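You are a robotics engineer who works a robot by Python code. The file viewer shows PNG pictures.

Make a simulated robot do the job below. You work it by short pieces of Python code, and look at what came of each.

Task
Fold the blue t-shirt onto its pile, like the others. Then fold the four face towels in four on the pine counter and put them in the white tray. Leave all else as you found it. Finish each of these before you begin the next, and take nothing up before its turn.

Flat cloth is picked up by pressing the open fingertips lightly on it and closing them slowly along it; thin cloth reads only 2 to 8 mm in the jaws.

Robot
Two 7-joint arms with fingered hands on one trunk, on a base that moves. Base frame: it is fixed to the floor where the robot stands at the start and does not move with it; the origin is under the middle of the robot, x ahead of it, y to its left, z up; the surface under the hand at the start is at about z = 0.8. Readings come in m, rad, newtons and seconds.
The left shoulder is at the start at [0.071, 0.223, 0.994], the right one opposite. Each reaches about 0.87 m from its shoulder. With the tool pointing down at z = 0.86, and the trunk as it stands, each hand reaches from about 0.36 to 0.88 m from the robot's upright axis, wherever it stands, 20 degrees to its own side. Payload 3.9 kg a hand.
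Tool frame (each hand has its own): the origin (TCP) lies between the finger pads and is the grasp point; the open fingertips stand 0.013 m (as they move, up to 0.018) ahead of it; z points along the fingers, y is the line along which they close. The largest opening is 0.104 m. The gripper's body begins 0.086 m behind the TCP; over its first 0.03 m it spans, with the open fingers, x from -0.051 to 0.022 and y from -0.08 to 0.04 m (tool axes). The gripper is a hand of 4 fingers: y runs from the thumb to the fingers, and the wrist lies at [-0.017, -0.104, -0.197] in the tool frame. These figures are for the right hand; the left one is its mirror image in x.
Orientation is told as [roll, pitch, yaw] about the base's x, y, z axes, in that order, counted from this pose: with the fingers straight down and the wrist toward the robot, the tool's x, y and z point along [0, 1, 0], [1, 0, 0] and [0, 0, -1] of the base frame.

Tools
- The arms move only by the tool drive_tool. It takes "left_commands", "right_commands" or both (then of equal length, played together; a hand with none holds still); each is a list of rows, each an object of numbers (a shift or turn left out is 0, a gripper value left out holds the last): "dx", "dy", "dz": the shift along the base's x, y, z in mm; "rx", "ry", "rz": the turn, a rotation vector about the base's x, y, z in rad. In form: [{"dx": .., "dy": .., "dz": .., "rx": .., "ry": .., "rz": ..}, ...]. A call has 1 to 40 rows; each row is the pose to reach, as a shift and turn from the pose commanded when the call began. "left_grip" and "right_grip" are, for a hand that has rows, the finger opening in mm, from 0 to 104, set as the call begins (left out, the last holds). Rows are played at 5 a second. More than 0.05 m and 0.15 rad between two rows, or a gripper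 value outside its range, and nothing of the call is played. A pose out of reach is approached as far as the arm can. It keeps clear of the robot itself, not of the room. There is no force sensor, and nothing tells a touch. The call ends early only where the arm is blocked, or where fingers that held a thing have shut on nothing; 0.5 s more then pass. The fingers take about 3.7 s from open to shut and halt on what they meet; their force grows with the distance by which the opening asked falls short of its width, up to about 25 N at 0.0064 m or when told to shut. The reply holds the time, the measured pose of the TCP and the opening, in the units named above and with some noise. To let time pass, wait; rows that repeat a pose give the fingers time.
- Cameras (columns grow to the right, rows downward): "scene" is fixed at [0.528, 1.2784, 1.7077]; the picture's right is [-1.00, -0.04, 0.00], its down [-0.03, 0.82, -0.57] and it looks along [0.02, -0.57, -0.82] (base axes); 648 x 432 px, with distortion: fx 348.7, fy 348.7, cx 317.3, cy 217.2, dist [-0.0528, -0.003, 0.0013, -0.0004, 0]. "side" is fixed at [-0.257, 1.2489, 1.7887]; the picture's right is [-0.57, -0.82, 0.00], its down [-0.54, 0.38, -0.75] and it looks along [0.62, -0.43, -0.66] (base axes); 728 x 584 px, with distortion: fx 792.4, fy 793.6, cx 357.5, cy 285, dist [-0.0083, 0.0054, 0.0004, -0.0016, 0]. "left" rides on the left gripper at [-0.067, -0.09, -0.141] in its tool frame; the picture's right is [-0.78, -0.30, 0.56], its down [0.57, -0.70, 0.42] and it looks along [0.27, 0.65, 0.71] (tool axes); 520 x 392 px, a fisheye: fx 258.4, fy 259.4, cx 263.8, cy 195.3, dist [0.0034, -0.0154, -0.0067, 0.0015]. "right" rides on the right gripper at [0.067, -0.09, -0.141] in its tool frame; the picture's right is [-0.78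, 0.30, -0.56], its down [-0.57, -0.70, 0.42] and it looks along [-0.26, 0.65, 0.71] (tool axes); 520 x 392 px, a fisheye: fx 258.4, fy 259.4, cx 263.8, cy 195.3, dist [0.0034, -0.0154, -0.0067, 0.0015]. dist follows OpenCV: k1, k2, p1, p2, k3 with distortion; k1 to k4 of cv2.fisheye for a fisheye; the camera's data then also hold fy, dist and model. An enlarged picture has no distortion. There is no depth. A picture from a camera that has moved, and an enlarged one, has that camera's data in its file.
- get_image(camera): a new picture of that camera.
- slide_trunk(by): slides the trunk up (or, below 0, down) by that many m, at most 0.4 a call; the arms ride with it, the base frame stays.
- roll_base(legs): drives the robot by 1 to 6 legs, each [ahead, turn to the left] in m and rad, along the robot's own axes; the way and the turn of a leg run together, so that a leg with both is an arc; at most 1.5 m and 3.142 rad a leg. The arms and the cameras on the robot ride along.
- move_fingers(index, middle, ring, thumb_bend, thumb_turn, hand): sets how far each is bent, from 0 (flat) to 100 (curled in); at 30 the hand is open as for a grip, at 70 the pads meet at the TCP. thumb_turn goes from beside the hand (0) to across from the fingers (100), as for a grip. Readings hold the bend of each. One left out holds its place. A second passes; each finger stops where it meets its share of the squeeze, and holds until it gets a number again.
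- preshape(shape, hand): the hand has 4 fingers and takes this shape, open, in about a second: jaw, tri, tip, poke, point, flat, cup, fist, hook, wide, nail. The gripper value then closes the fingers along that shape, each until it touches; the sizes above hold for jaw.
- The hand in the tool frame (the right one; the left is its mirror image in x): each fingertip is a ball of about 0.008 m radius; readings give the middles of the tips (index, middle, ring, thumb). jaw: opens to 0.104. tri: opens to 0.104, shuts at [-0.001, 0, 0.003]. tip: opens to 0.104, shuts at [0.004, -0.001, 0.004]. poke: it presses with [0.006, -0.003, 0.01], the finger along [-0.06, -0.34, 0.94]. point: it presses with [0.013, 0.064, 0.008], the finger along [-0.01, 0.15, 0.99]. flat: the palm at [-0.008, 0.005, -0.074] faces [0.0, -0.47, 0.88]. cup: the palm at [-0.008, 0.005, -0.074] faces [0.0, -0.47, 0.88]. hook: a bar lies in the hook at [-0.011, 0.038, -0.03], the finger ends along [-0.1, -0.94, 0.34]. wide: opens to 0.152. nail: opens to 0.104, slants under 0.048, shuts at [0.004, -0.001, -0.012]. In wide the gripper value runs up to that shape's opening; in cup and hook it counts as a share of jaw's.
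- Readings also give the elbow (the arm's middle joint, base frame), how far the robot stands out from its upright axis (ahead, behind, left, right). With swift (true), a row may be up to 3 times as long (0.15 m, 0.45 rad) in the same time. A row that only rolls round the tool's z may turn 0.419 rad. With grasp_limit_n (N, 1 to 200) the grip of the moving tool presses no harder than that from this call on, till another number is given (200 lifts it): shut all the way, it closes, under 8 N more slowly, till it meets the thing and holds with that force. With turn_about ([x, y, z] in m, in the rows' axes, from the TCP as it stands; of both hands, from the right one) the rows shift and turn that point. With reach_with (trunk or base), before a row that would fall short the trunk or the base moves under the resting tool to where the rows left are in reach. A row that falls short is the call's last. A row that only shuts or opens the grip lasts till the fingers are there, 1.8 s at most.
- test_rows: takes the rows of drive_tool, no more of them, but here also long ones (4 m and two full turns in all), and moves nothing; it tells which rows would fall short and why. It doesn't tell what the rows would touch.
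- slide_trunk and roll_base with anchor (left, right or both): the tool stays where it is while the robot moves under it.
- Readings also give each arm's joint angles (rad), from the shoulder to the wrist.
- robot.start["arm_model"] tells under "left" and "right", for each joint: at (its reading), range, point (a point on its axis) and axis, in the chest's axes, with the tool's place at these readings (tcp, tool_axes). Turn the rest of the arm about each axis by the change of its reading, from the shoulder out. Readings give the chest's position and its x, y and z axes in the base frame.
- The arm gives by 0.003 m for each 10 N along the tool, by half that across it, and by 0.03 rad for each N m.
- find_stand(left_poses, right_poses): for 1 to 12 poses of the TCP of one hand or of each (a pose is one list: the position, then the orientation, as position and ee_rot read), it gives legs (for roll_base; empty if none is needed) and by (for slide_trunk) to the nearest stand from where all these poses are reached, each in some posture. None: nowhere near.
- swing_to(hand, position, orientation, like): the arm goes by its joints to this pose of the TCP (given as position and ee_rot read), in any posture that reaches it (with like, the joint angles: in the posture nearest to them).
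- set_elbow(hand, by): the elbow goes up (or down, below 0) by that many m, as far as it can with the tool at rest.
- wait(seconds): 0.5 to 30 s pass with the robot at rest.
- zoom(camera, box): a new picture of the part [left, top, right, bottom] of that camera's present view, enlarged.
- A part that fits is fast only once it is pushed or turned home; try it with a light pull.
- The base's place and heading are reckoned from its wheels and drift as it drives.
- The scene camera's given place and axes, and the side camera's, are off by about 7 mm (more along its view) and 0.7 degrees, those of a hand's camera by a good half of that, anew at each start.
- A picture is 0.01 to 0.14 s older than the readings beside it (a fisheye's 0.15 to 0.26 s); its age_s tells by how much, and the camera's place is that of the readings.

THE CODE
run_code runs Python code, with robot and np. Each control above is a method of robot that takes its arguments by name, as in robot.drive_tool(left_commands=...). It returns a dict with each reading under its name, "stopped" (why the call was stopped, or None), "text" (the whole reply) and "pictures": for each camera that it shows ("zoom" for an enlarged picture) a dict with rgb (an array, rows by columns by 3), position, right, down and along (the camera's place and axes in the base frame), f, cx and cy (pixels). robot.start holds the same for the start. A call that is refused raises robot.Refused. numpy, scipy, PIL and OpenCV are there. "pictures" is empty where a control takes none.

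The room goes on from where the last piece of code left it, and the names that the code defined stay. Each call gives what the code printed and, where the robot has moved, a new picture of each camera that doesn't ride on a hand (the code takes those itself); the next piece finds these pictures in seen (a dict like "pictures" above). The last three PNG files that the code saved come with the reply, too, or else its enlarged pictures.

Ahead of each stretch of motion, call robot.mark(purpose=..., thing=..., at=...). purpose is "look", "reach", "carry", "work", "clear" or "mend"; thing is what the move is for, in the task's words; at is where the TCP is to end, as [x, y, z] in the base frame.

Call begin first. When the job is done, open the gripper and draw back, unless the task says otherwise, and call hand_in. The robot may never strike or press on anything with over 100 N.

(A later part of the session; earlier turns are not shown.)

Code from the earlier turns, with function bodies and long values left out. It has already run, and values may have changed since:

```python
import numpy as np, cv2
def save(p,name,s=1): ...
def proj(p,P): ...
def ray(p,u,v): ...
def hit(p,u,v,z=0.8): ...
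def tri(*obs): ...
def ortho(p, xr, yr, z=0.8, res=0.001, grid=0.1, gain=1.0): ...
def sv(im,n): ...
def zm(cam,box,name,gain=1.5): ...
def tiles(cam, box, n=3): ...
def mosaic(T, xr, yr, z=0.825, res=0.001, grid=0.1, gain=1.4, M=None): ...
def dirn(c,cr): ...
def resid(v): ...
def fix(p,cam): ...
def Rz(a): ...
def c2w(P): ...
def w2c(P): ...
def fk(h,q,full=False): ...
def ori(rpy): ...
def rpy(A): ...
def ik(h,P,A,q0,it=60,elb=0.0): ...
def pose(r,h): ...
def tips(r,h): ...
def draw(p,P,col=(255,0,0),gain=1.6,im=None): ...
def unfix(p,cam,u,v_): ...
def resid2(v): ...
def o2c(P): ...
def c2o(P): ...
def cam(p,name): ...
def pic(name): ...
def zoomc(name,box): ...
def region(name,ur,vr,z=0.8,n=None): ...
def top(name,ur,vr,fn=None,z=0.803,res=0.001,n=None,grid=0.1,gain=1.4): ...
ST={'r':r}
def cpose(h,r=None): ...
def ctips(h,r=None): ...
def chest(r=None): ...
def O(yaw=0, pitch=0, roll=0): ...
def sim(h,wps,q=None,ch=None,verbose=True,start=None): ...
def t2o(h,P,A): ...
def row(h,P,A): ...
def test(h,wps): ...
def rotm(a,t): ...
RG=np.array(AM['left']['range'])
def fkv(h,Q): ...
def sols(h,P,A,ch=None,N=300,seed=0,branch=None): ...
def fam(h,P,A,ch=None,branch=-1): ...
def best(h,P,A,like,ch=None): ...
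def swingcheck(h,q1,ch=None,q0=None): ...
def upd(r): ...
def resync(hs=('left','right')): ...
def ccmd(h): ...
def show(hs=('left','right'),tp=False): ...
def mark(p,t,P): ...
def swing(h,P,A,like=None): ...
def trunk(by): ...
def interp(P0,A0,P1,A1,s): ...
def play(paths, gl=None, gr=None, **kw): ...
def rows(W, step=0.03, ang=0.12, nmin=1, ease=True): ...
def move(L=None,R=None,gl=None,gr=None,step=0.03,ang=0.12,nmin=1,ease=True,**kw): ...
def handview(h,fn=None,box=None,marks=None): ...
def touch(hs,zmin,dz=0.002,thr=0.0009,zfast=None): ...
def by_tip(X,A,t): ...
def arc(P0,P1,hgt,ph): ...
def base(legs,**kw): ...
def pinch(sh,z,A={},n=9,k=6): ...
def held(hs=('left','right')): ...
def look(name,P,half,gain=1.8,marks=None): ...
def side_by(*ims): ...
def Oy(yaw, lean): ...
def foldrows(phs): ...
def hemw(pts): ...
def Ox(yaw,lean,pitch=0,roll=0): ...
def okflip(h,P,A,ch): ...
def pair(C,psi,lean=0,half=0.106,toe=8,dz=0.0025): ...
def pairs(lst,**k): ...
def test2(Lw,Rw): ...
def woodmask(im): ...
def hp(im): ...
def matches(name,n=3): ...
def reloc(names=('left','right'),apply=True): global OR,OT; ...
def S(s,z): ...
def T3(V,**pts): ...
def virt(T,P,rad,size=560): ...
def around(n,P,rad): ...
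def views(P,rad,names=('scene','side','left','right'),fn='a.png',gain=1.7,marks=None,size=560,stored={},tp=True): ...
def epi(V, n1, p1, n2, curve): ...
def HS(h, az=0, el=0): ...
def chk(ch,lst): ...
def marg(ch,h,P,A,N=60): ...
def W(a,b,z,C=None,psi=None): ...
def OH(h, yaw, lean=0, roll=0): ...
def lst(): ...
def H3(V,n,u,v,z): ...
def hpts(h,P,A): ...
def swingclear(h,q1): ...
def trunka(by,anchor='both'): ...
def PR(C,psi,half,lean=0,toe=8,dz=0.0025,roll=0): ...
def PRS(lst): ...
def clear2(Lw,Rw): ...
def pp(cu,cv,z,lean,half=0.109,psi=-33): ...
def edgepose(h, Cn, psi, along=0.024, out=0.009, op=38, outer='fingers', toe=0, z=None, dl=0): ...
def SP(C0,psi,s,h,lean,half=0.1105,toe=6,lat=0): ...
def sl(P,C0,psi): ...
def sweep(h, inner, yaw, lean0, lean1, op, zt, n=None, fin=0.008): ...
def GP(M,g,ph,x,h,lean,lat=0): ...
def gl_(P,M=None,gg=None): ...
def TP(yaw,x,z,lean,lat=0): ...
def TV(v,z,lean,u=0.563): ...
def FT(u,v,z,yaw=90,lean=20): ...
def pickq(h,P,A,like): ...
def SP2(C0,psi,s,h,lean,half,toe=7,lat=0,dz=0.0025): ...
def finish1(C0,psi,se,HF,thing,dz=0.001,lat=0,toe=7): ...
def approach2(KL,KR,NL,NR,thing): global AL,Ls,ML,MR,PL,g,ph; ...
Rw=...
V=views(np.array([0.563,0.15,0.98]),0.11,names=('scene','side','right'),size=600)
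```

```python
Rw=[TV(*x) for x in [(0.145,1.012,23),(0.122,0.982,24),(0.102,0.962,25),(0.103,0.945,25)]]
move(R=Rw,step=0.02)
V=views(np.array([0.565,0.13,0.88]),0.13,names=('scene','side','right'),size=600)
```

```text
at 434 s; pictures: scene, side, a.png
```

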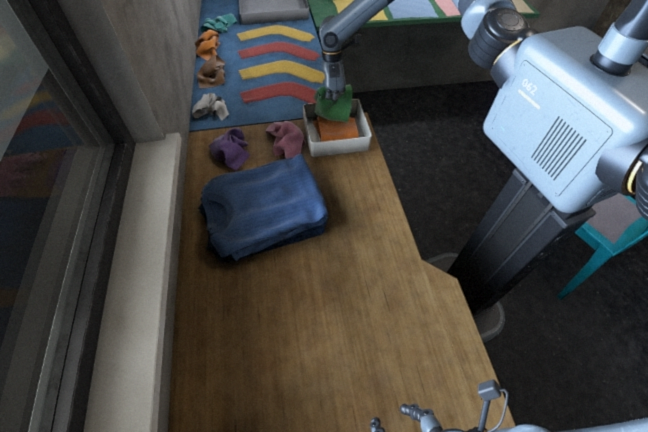

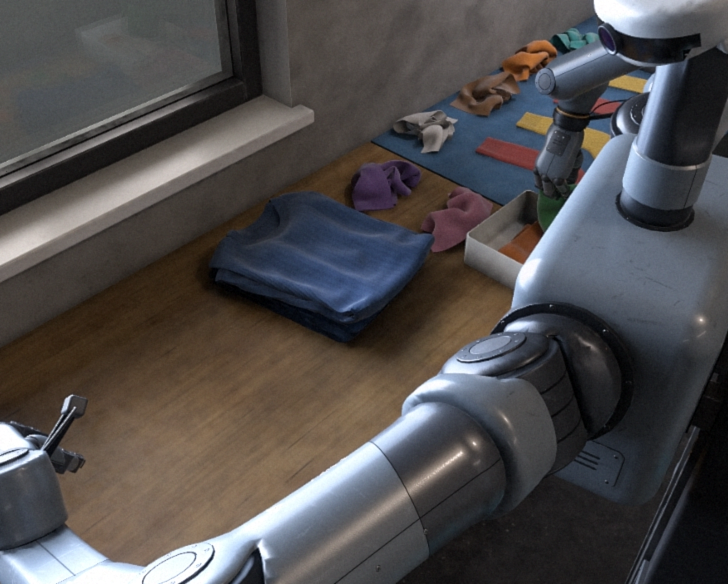

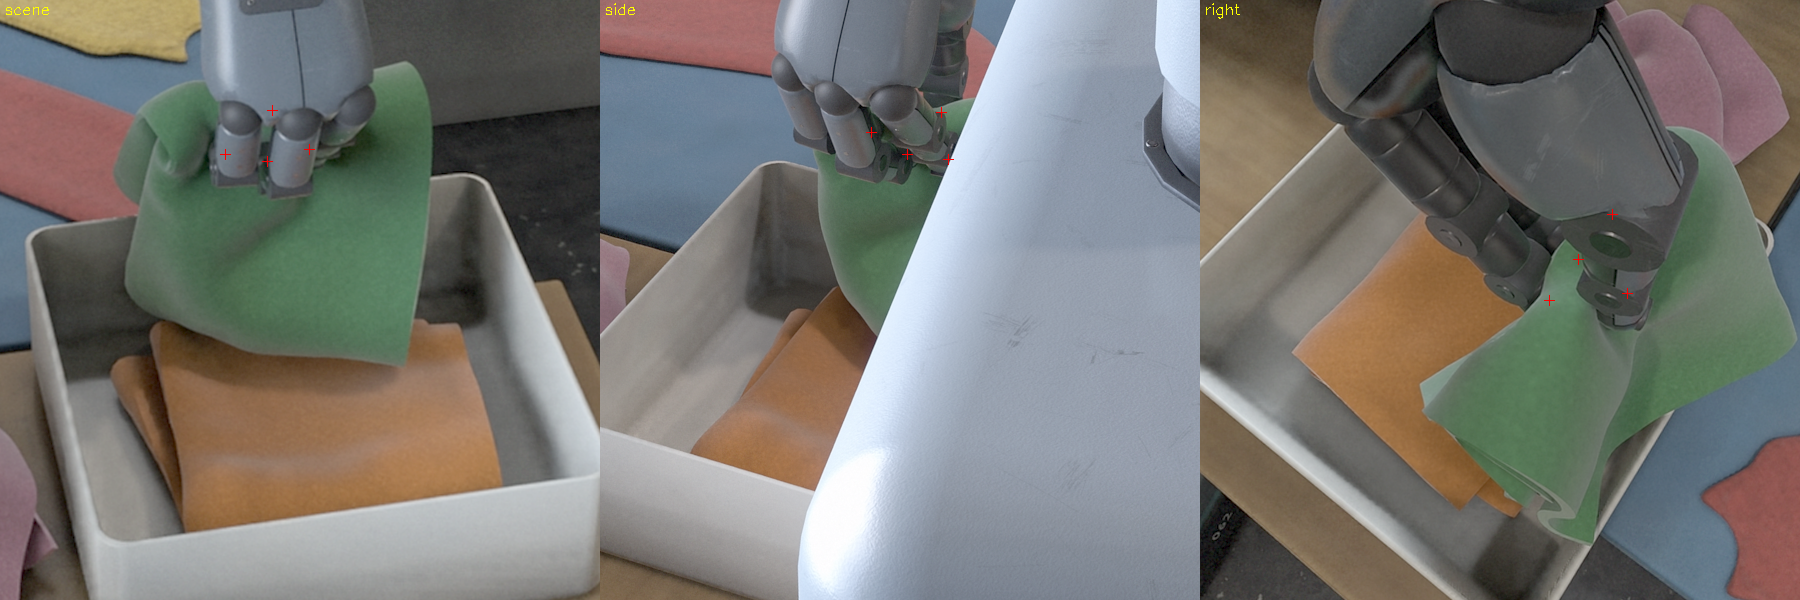

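```python
X=T3(V,right=(1420,385),scene=(405,365))
X=epi(V,'right',(1593,542),'scene',[(432,180),(420,260),(405,365)])
X=epi(V,'right',(1425,414),'scene',[(405,62),(432,110),(432,180),(420,260),(405,365)])
X=epi(V,'right',(1797,342),'scene',[(135,200),(115,175),(120,140),(140,105)])
V=views(np.array([0.505,0.10,0.87]),0.07,names=('scene','right'),size=700)
```

```text
[0.5197 0.1427 0.8455] res mm [0.8 0.8]
(1593, 542) [0.497  0.049  0.8776] res 11.5 [432. 180.]
(1425, 414) [0.5055 0.1181 0.9141] res 0.0 [428. 203.]
(1797, 342) [0.6268 0.0165 0.8744] res 0.0 [116. 176.]
at 434 s; pictures: a.png
```

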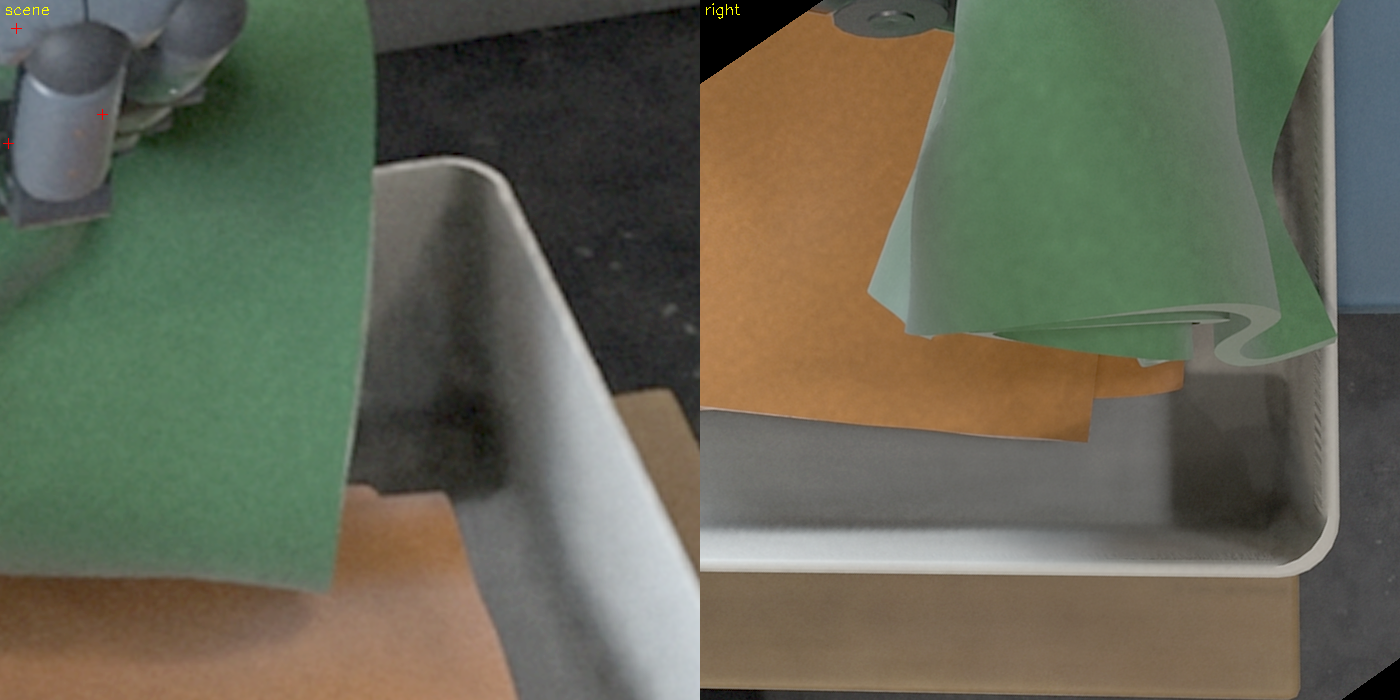

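```python
V=views(np.array([0.565,0.11,0.87]),0.10,names=('scene','side'),size=800)
print(RG)
for yaw in (90,110):
    for ln in (35,45,55):
        print(yaw,ln,round(marg(chest(),'right',np.array([0.563,0.10,0.93]),Oy(yaw,ln)),2))
show(['right'])
```

```text
[[-1.1519  2.9671]
 [-0.4014  2.5656]
 [-2.5656  2.5656]
 [ 0.0349  2.5133]
 [-2.8623  2.8623]
 [-2.0071  2.0071]
 [-3.002   3.002 ]]
90 35 0.55
90 45 0.55
90 55 0.5
110 35 0.52
110 45 0.48
110 55 0.42
right t 434.1 [0.563  0.1027 0.945 ] err mm [ 0.  -0.3  0. ] rot [ 0.003  0.002 -0.001] gap 0.0 [70.0, 71.0, 71.0, 63.0, 100.0] q [1.461, 2.039, -2.196, 1.7, 2.14, -0.913, -1.782]
at 434 s; pictures: a.png
```

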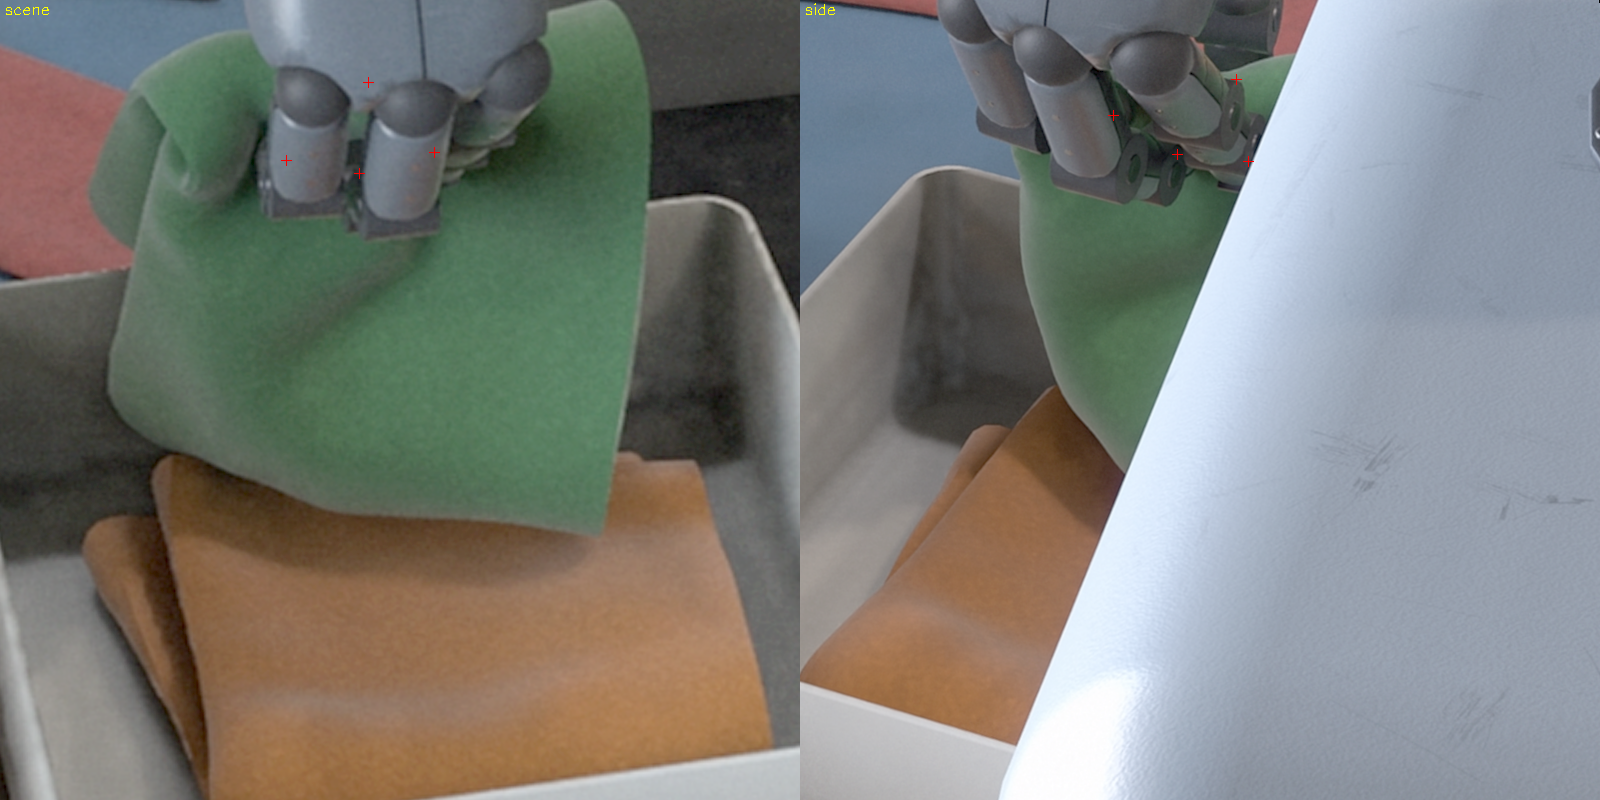

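```python
cv=[(1020,200),(1025,270),(1040,340),(1065,400),(1100,445),(1125,472)]
for p in [(110,390),(170,445),(250,480),(340,512)]:
    epi(V,'scene',p,'side',cv)
```

```text
(110, 390) [0.6322 0.0698 0.853 ] res 0.1 [1033.  308.]
(170, 445) [0.6193 0.0829 0.8431] res 0.1 [1056.  378.]
(250, 480) [0.6016 0.0989 0.8415] res 0.1 [1090.  432.]
(340, 512) [0.5824 0.1187 0.8459] res 1.7 [1125.  472.]
at 434 s; pictures: none, as the robot has not moved
```

```python
def TW(v,z,lean,yaw=90,u=0.563):return np.array([u,v,z]),Oy(yaw,lean)
Rw=[TW(0.095,0.938,34,103),TW(0.092,0.924,40,110)]
test('right',Rw)
move(R=Rw,step=0.012,ang=0.1)
V=views(np.array([0.565,0.11,0.86]),0.12,names=('scene','side','right'),size=600)
```

```text
right every row is in reach
right fingertips at the last pose, as now bent (base frame): [[0.57, 0.217, 0.919], [0.586, 0.226, 0.918], [0.601, 0.236, 0.923], [0.587, 0.208, 0.934]]
at 437 s; pictures: scene, side, a.png
```

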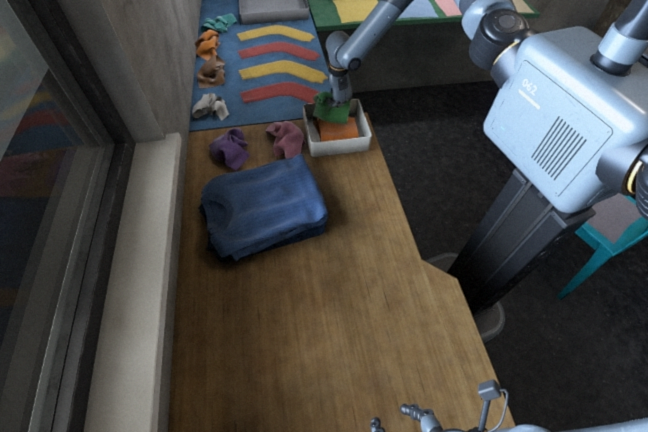

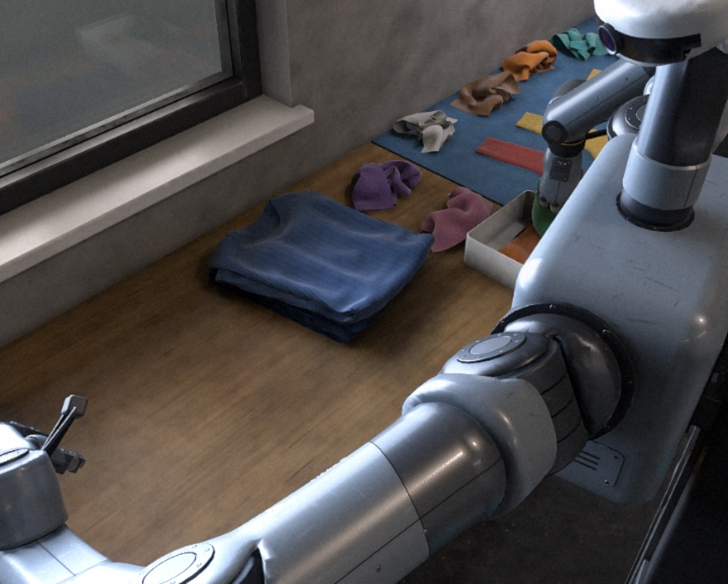

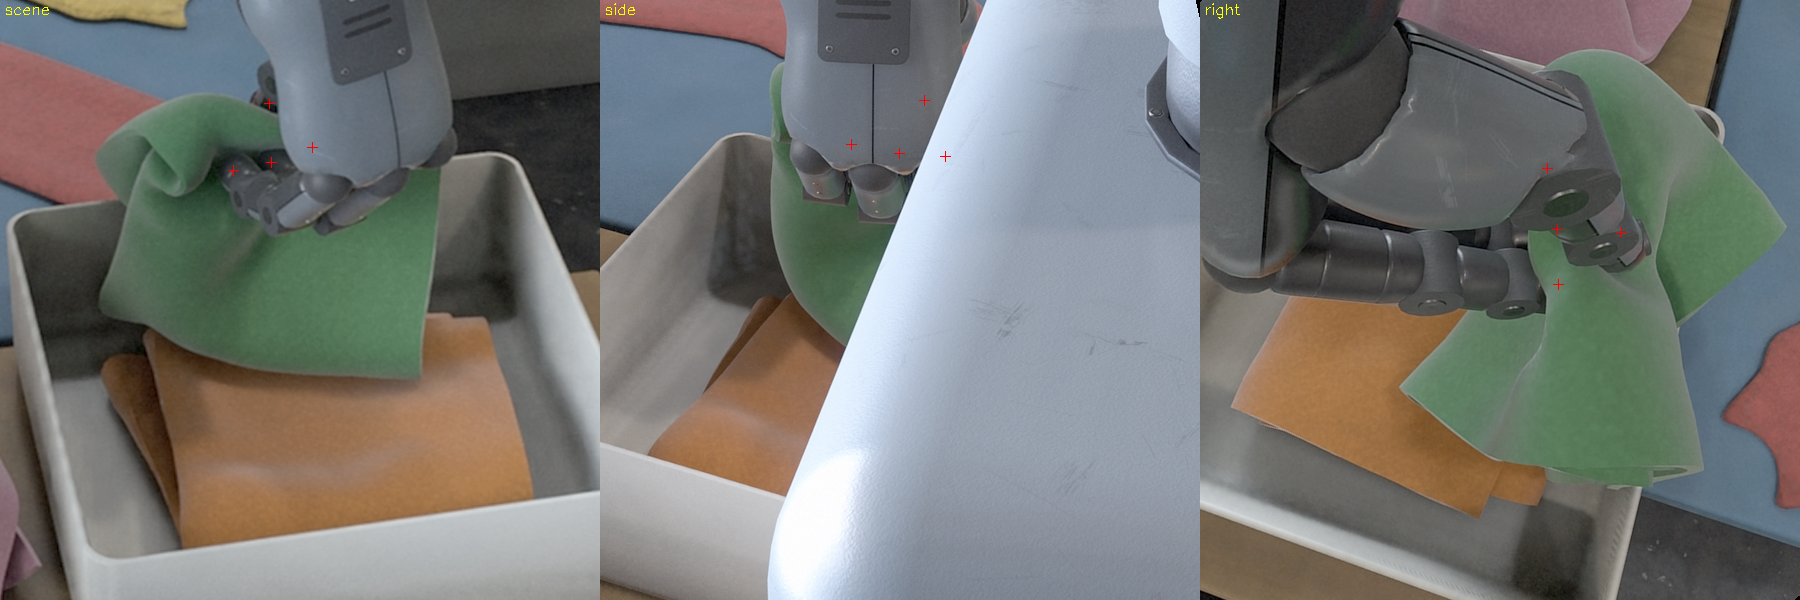

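```python
X=T3(V,right=(1401,387),scene=(421,378))
cv=[(772,200),(778,250),(795,290),(820,325),(842,345)]
for p in [(102,305),(150,328),(200,354),(250,371)]:
    epi(V,'scene',p,'side',cv)
V=views(np.array([0.52,0.11,0.85]),0.06,names=('scene','right'),size=800)
```

```text
[0.5225 0.1401 0.8366] res mm [0.5 0.5]
(102, 305) [0.6396 0.072  0.8399] res 0.0 [778. 246.]
(150, 328) [0.6233 0.0926 0.8416] res 0.0 [790. 278.]
(200, 354) [0.6053 0.1053 0.8349] res 0.1 [816. 319.]
(250, 371) [0.5874 0.1182 0.8348] res 1.0 [842. 345.]
at 437 s; pictures: a.png
```

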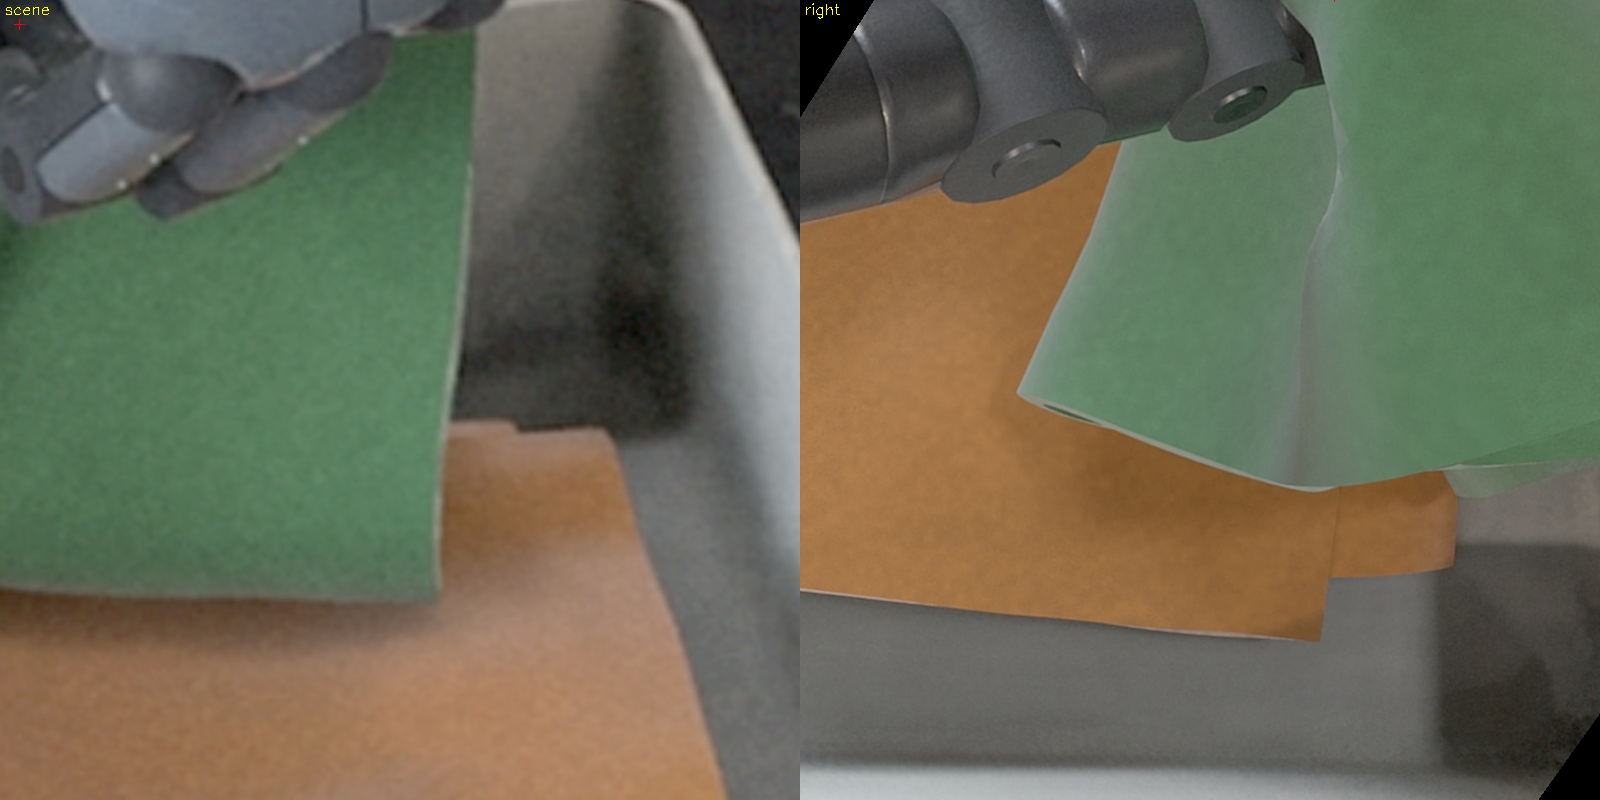

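```python
Rw=[TW(0.118,0.916,34,103),TW(0.143,0.902,26,96),TW(0.169,0.882,17,91),TW(0.19,0.858,10,90)]
move(R=Rw,step=0.016,ang=0.11)
show(['right'])
V=views(np.array([0.565,0.14,0.84]),0.13,names=('scene','side','right'),size=600)
```

```text
right t 438.9 [0.5633 0.1906 0.8579] err mm [ 0.3  0.6 -0.1] rot [ 0.001 -0.002 -0.002] gap 0.0 [68.0, 70.0, 71.0, 64.0, 100.0] q [1.107, 1.754, -2.046, 1.56, 2.691, -0.792, -2.126]
at 439 s; pictures: scene, side, a.png
```

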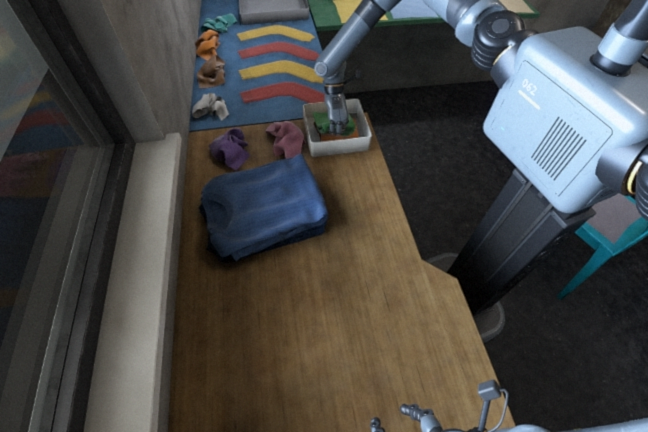

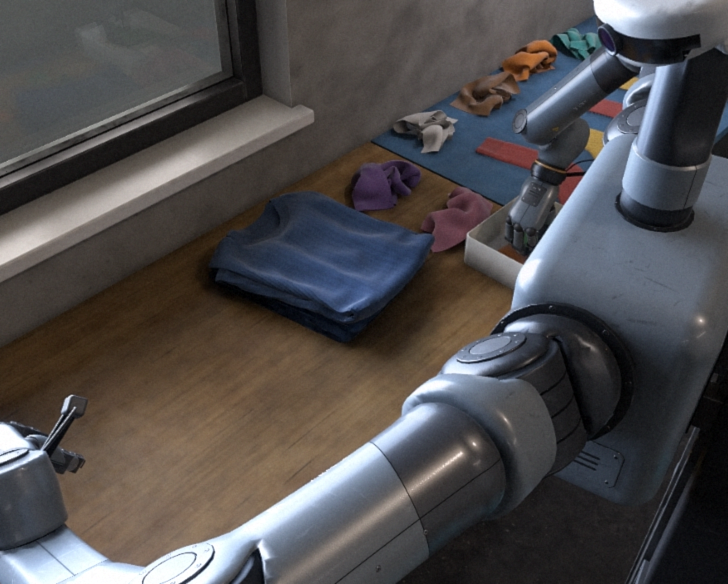

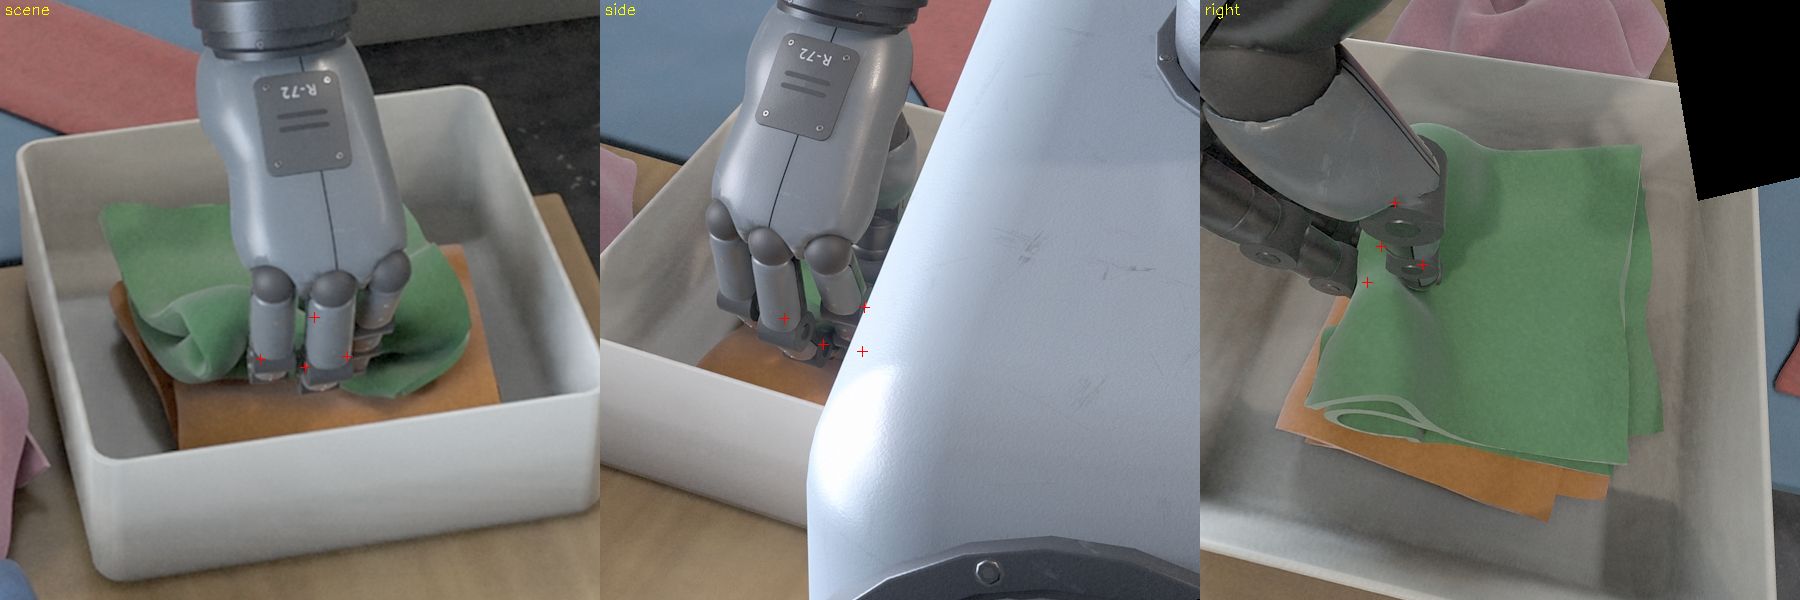

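```python
V=views(np.array([0.515,0.165,0.835]),0.065,names=('scene','right'),size=850,tp=False)
```

```text
at 439 s; pictures: a.png
```

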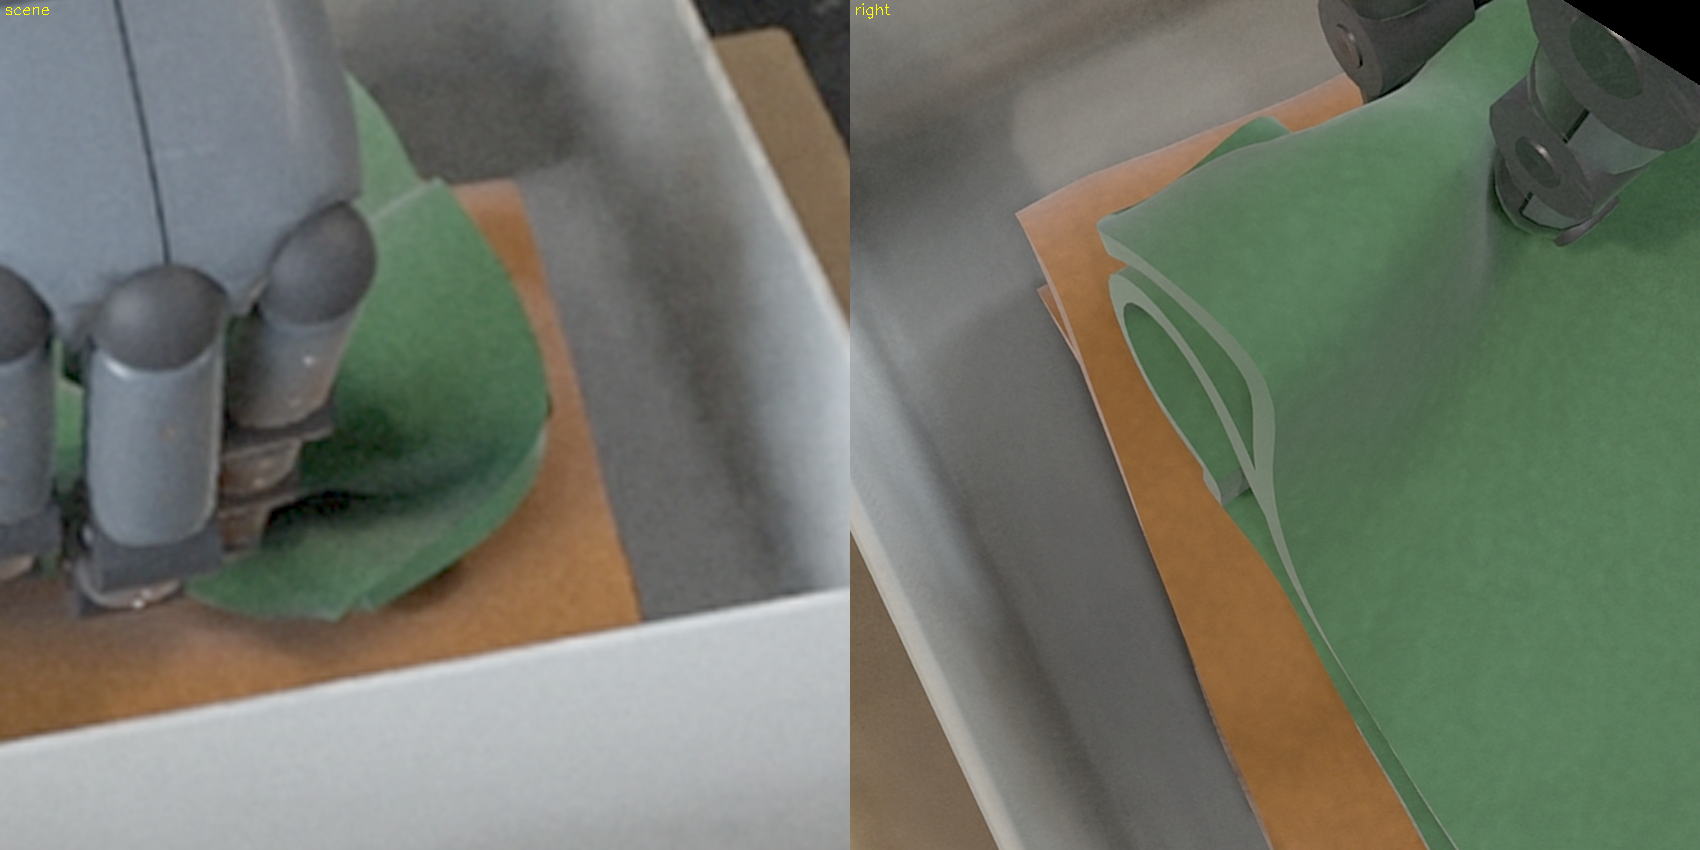

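```python
T3(V,scene=(340,618),right=(1268,120))
T3(V,scene=(437,182),right=(1100,228))
T3(V,scene=(437,182),right=(1255,380))
T3(V,scene=(548,410),right=(1100,228))
T3(V,scene=(548,410),right=(1212,485))
for p in [(1268,120),(1200,165),(1100,228),(1115,280),(1212,485)]:
    epi(V,'right',p,'scene',[(190,600),(340,618),(440,570),(520,490),(548,410),(520,300),(437,182)])
print(ctips('right'))
V2=views(np.array([0.56,0.10,0.83]),0.09,names=('right',),size=850,tp=False,fn='b.png')
```

```text
[0.539  0.2087 0.839 ] res mm [1.2 1.2]
[0.509  0.1778 0.8923] res mm [7.5 7.5]
[0.5109 0.1604 0.8785] res mm [0.9 0.9]
[0.5042 0.1949 0.8605] res mm [0.1 0.1]
[0.4987 0.1629 0.8325] res mm [3.8 3.8]
(1268, 120) [0.5375 0.2084 0.8402] res 0.1 [357. 610.]
(1200, 165) [0.5239 0.2056 0.8424] res 0.0 [440. 570.]
(1100, 228) [0.5042 0.1949 0.8605] res 0.1 [548. 410.]
(1115, 280) [0.5029 0.1895 0.855 ] res 0.0 [547. 413.]
(1212, 485) [0.501  0.1569 0.8561] res 0.0 [499. 270.]
[[0.5566 0.1938 0.8523]
 [0.5747 0.1945 0.8506]
 [0.5937 0.1927 0.8568]
 [0.5662 0.1722 0.8577]]
at 439 s; pictures: b.png
```

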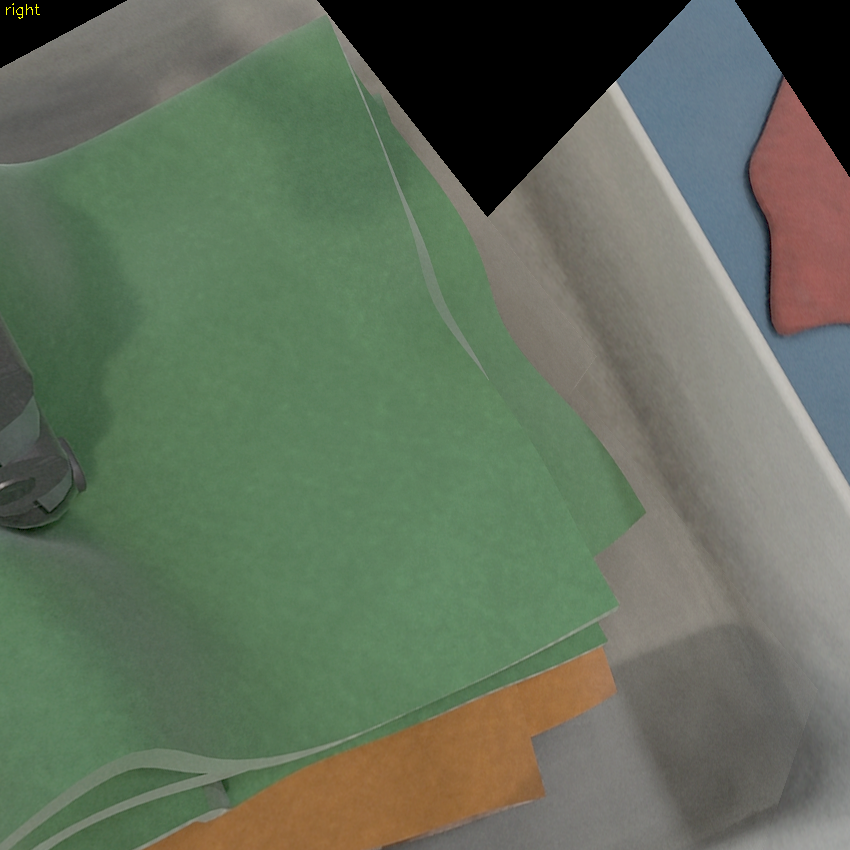

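```python
Rw=[TW(0.207,0.858,5,90,u=0.566)]
test('right',Rw)
move(R=Rw,step=0.008,ang=0.05)
show(['right'])
V=views(np.array([0.555,0.16,0.84]),0.10,names=('scene','side','right'),size=600,tp=False)
```

```text
right every row is in reach
right fingertips at the last pose, as now bent (base frame): [[0.548, 0.333, 0.853], [0.566, 0.338, 0.852], [0.585, 0.34, 0.857], [0.563, 0.314, 0.857]]
right t 440.0 [0.566  0.2068 0.8584] err mm [-0.  -0.2  0.4] rot [ 0.002  0.004 -0.   ] gap 0.0 [68.0, 69.0, 71.0, 64.0, 100.0] q [1.063, 1.723, -2.004, 1.503, 2.808, -0.867, -2.206]
at 440 s; pictures: scene, side, a.png
```

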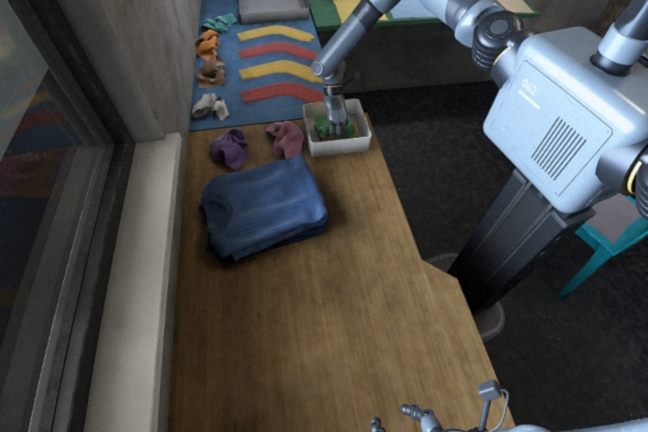

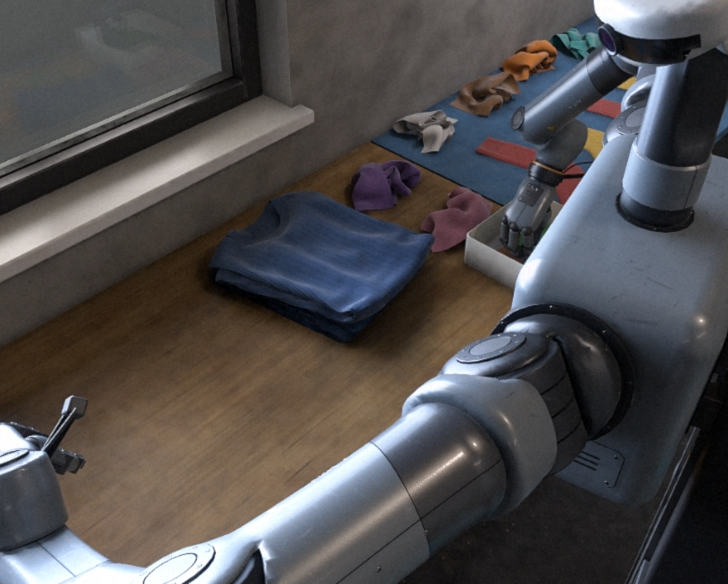

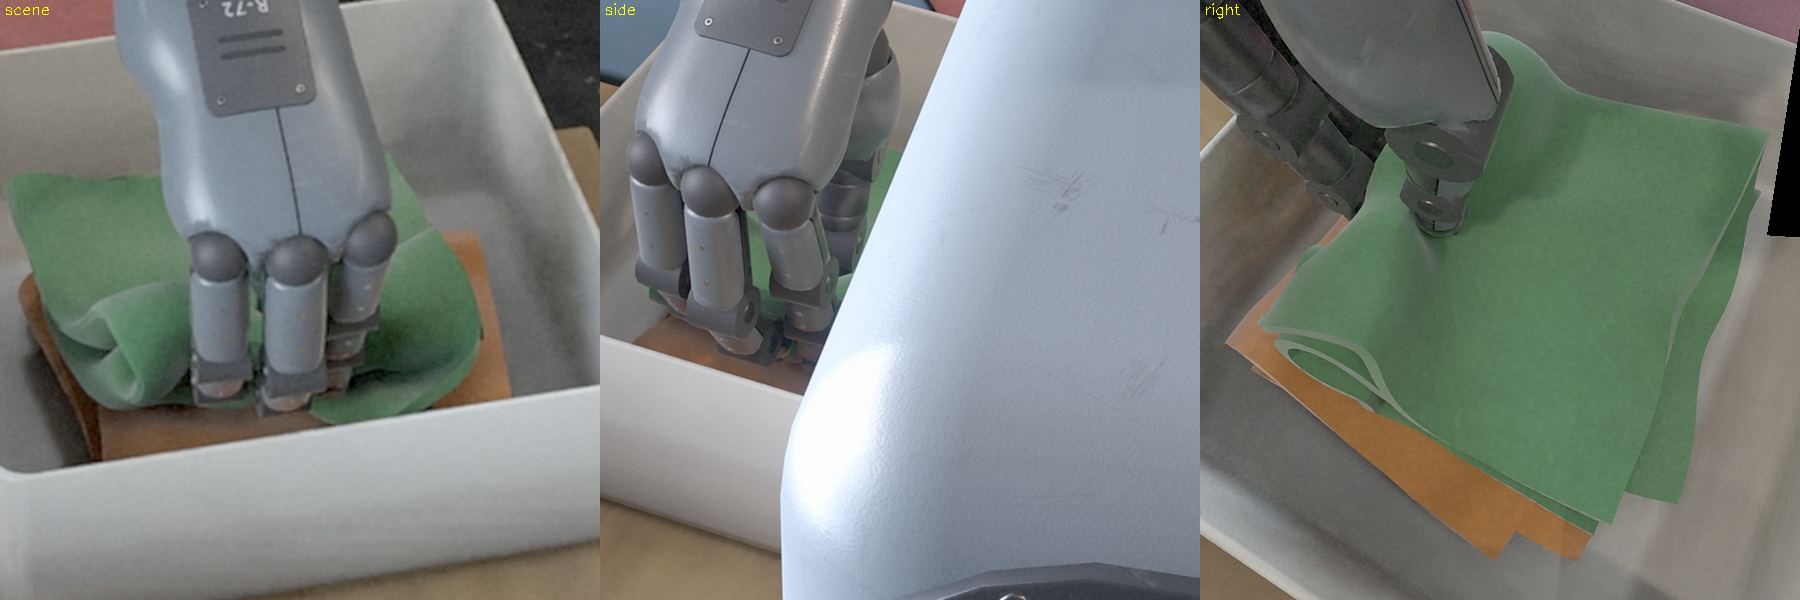

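```python
Rw=[TW(*x,u=0.566) for x in [(0.205,0.856,6,90),(0.202,0.855,7,90),(0.199,0.855,8,90),(0.198,0.856,9,90),(0.198,0.858,10,90),(0.199,0.864,11,90),(0.2,0.876,12,90),(0.2,0.895,14,90),(0.2,0.92,16,89),(0.2,0.945,18,87),(0.2,0.965,19,85),(0.2,0.975,20,84)]]
mark('clear','green face towel',Rw[-1][0])
test('right',Rw)
play({'right':Rw},gr=38)
show(['right'])
V=views(np.array([0.565,0.15,0.835]),0.11,names=('scene','side','right'),size=600,tp=False)
```

```text
right every row is in reach
right fingertips at the last pose, as now bent (base frame): [[0.55, 0.327, 0.969], [0.568, 0.329, 0.968], [0.587, 0.33, 0.973], [0.562, 0.308, 0.978]]
right t 443.1 [0.5664 0.1996 0.976 ] err mm [ 0.4 -0.4  1. ] rot [ 0. -0. -0.] gap 0.0287 [58.0, 57.0, 59.0, 60.0, 100.0] q [1.239, 2.149, -1.852, 2.011, 2.103, -0.894, -1.463]
at 444 s; pictures: scene, side, a.png
```

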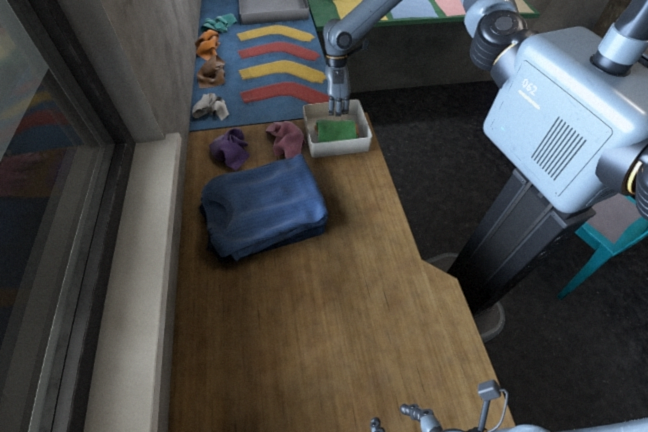

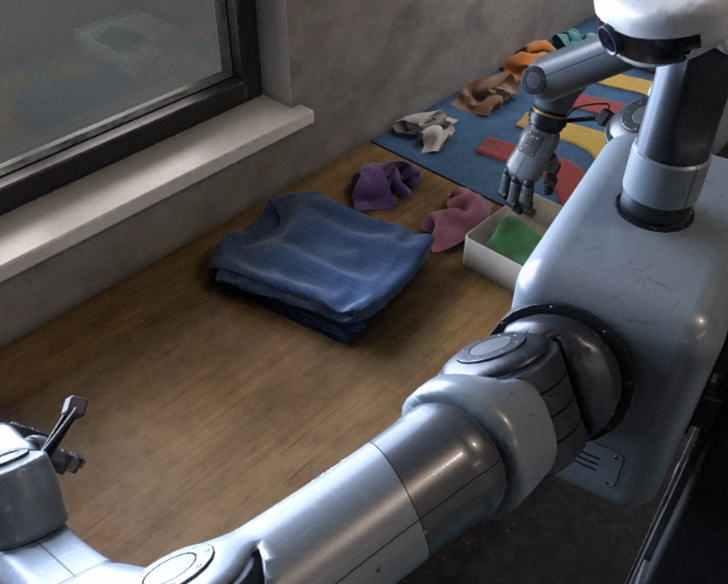

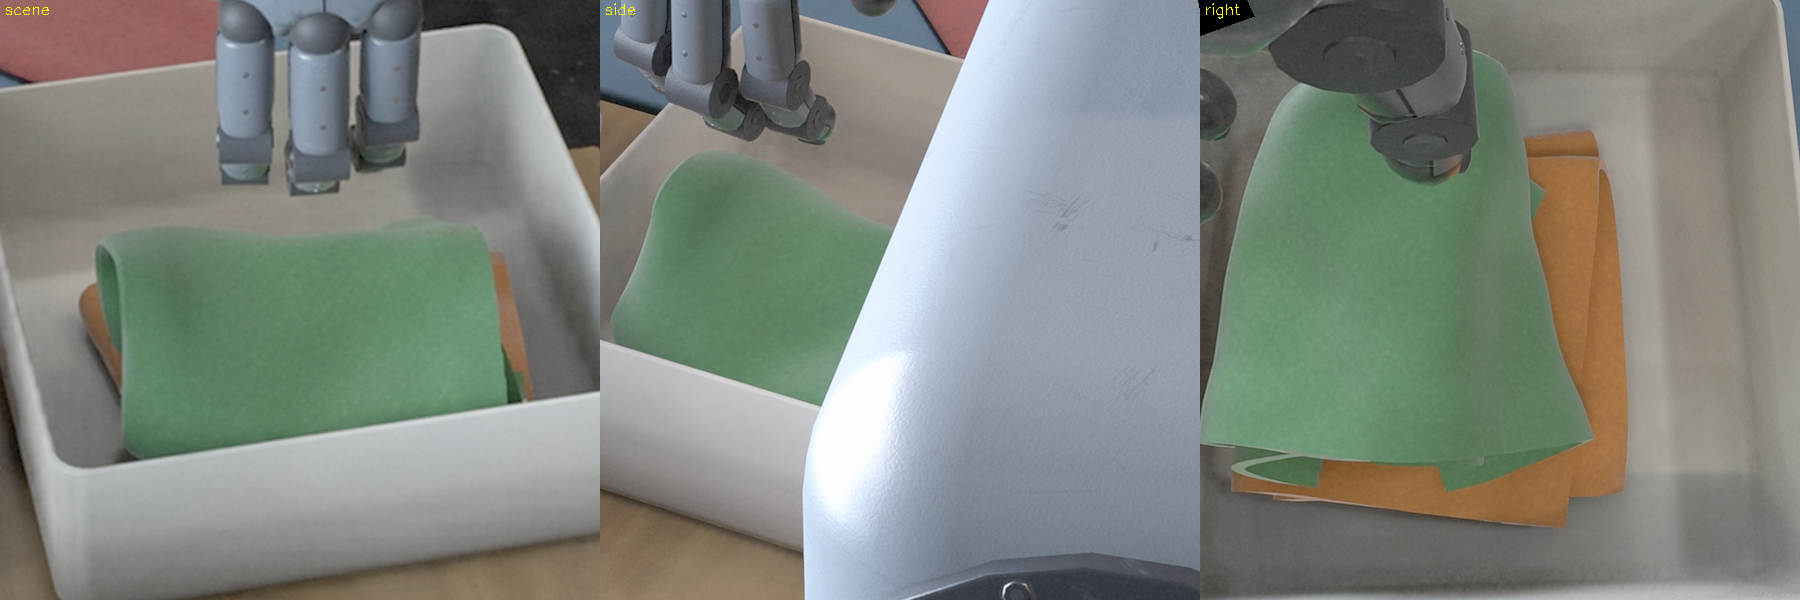

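```python
print(ST['r']['text'])
V=views(np.array([0.565,0.165,0.835]),0.16,names=('scene','side','right'),size=600,tp=False,fn='b.png')
V=views(np.array([0.51,0.17,0.835]),0.08,names=('right','scene'),size=850,tp=False)
```

```text
t: 443.1
left_position: [0.4505, 1.2217, 1.0188]
left_ee_rot: [-0.616, 0.003, 0.557]
left_finger_gap: 0.0382
left_shape: jaw
left_bend: [55.0, 55.0, 56.0, 55.0, 100.0]
left_fingertips: [[-0.0083, 0.027, 0.0044], [0.0107, 0.0274, 0.0045], [0.0317, 0.0279, 0.0003], [-0.0005, -0.0267, 0.0031]]
left_joint angles: [0.997, 1.642, -1.63, 1.749, -0.101, 0.188, 2.457]
left_elbow: [-0.002, 1.212, 1.3389]
right_position: [0.5577, 0.3245, 0.976]
right_ee_rot: [0.0, 0.349, 1.677]
right_finger_gap: 0.0287
right_shape: jaw
right_bend: [58.0, 57.0, 59.0, 60.0, 100.0]
right_fingertips: [[0.0093, 0.0233, 0.0043], [-0.0113, 0.0243, 0.004], [-0.0315, 0.0221, 0.0009], [0.0002, -0.0228, 0.0029]]
right_joint angles: [1.239, 2.149, -1.852, 2.011, 2.103, -0.894, -1.463]
right_elbow: [0.2959, 0.261, 1.406]
right joints allow a turn about the tool's z of: [0.698, -2.618]
trunk travel left (down, up): [-0.752, 0.188]
robot x, y, heading: [0.0532, 0.6905, 0.429]
stands out: [0.64, 0.24, 0.56, 0.62]
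chest position: [0.0573, 0.6899, 1.2997]
chest axes: [[0.9079, 0.4192, -0.0001], [-0.4192, 0.9079, 0.0001], [0.0001, -0.0001, 1.0]]
at 444 s; pictures: b.png, a.png
```

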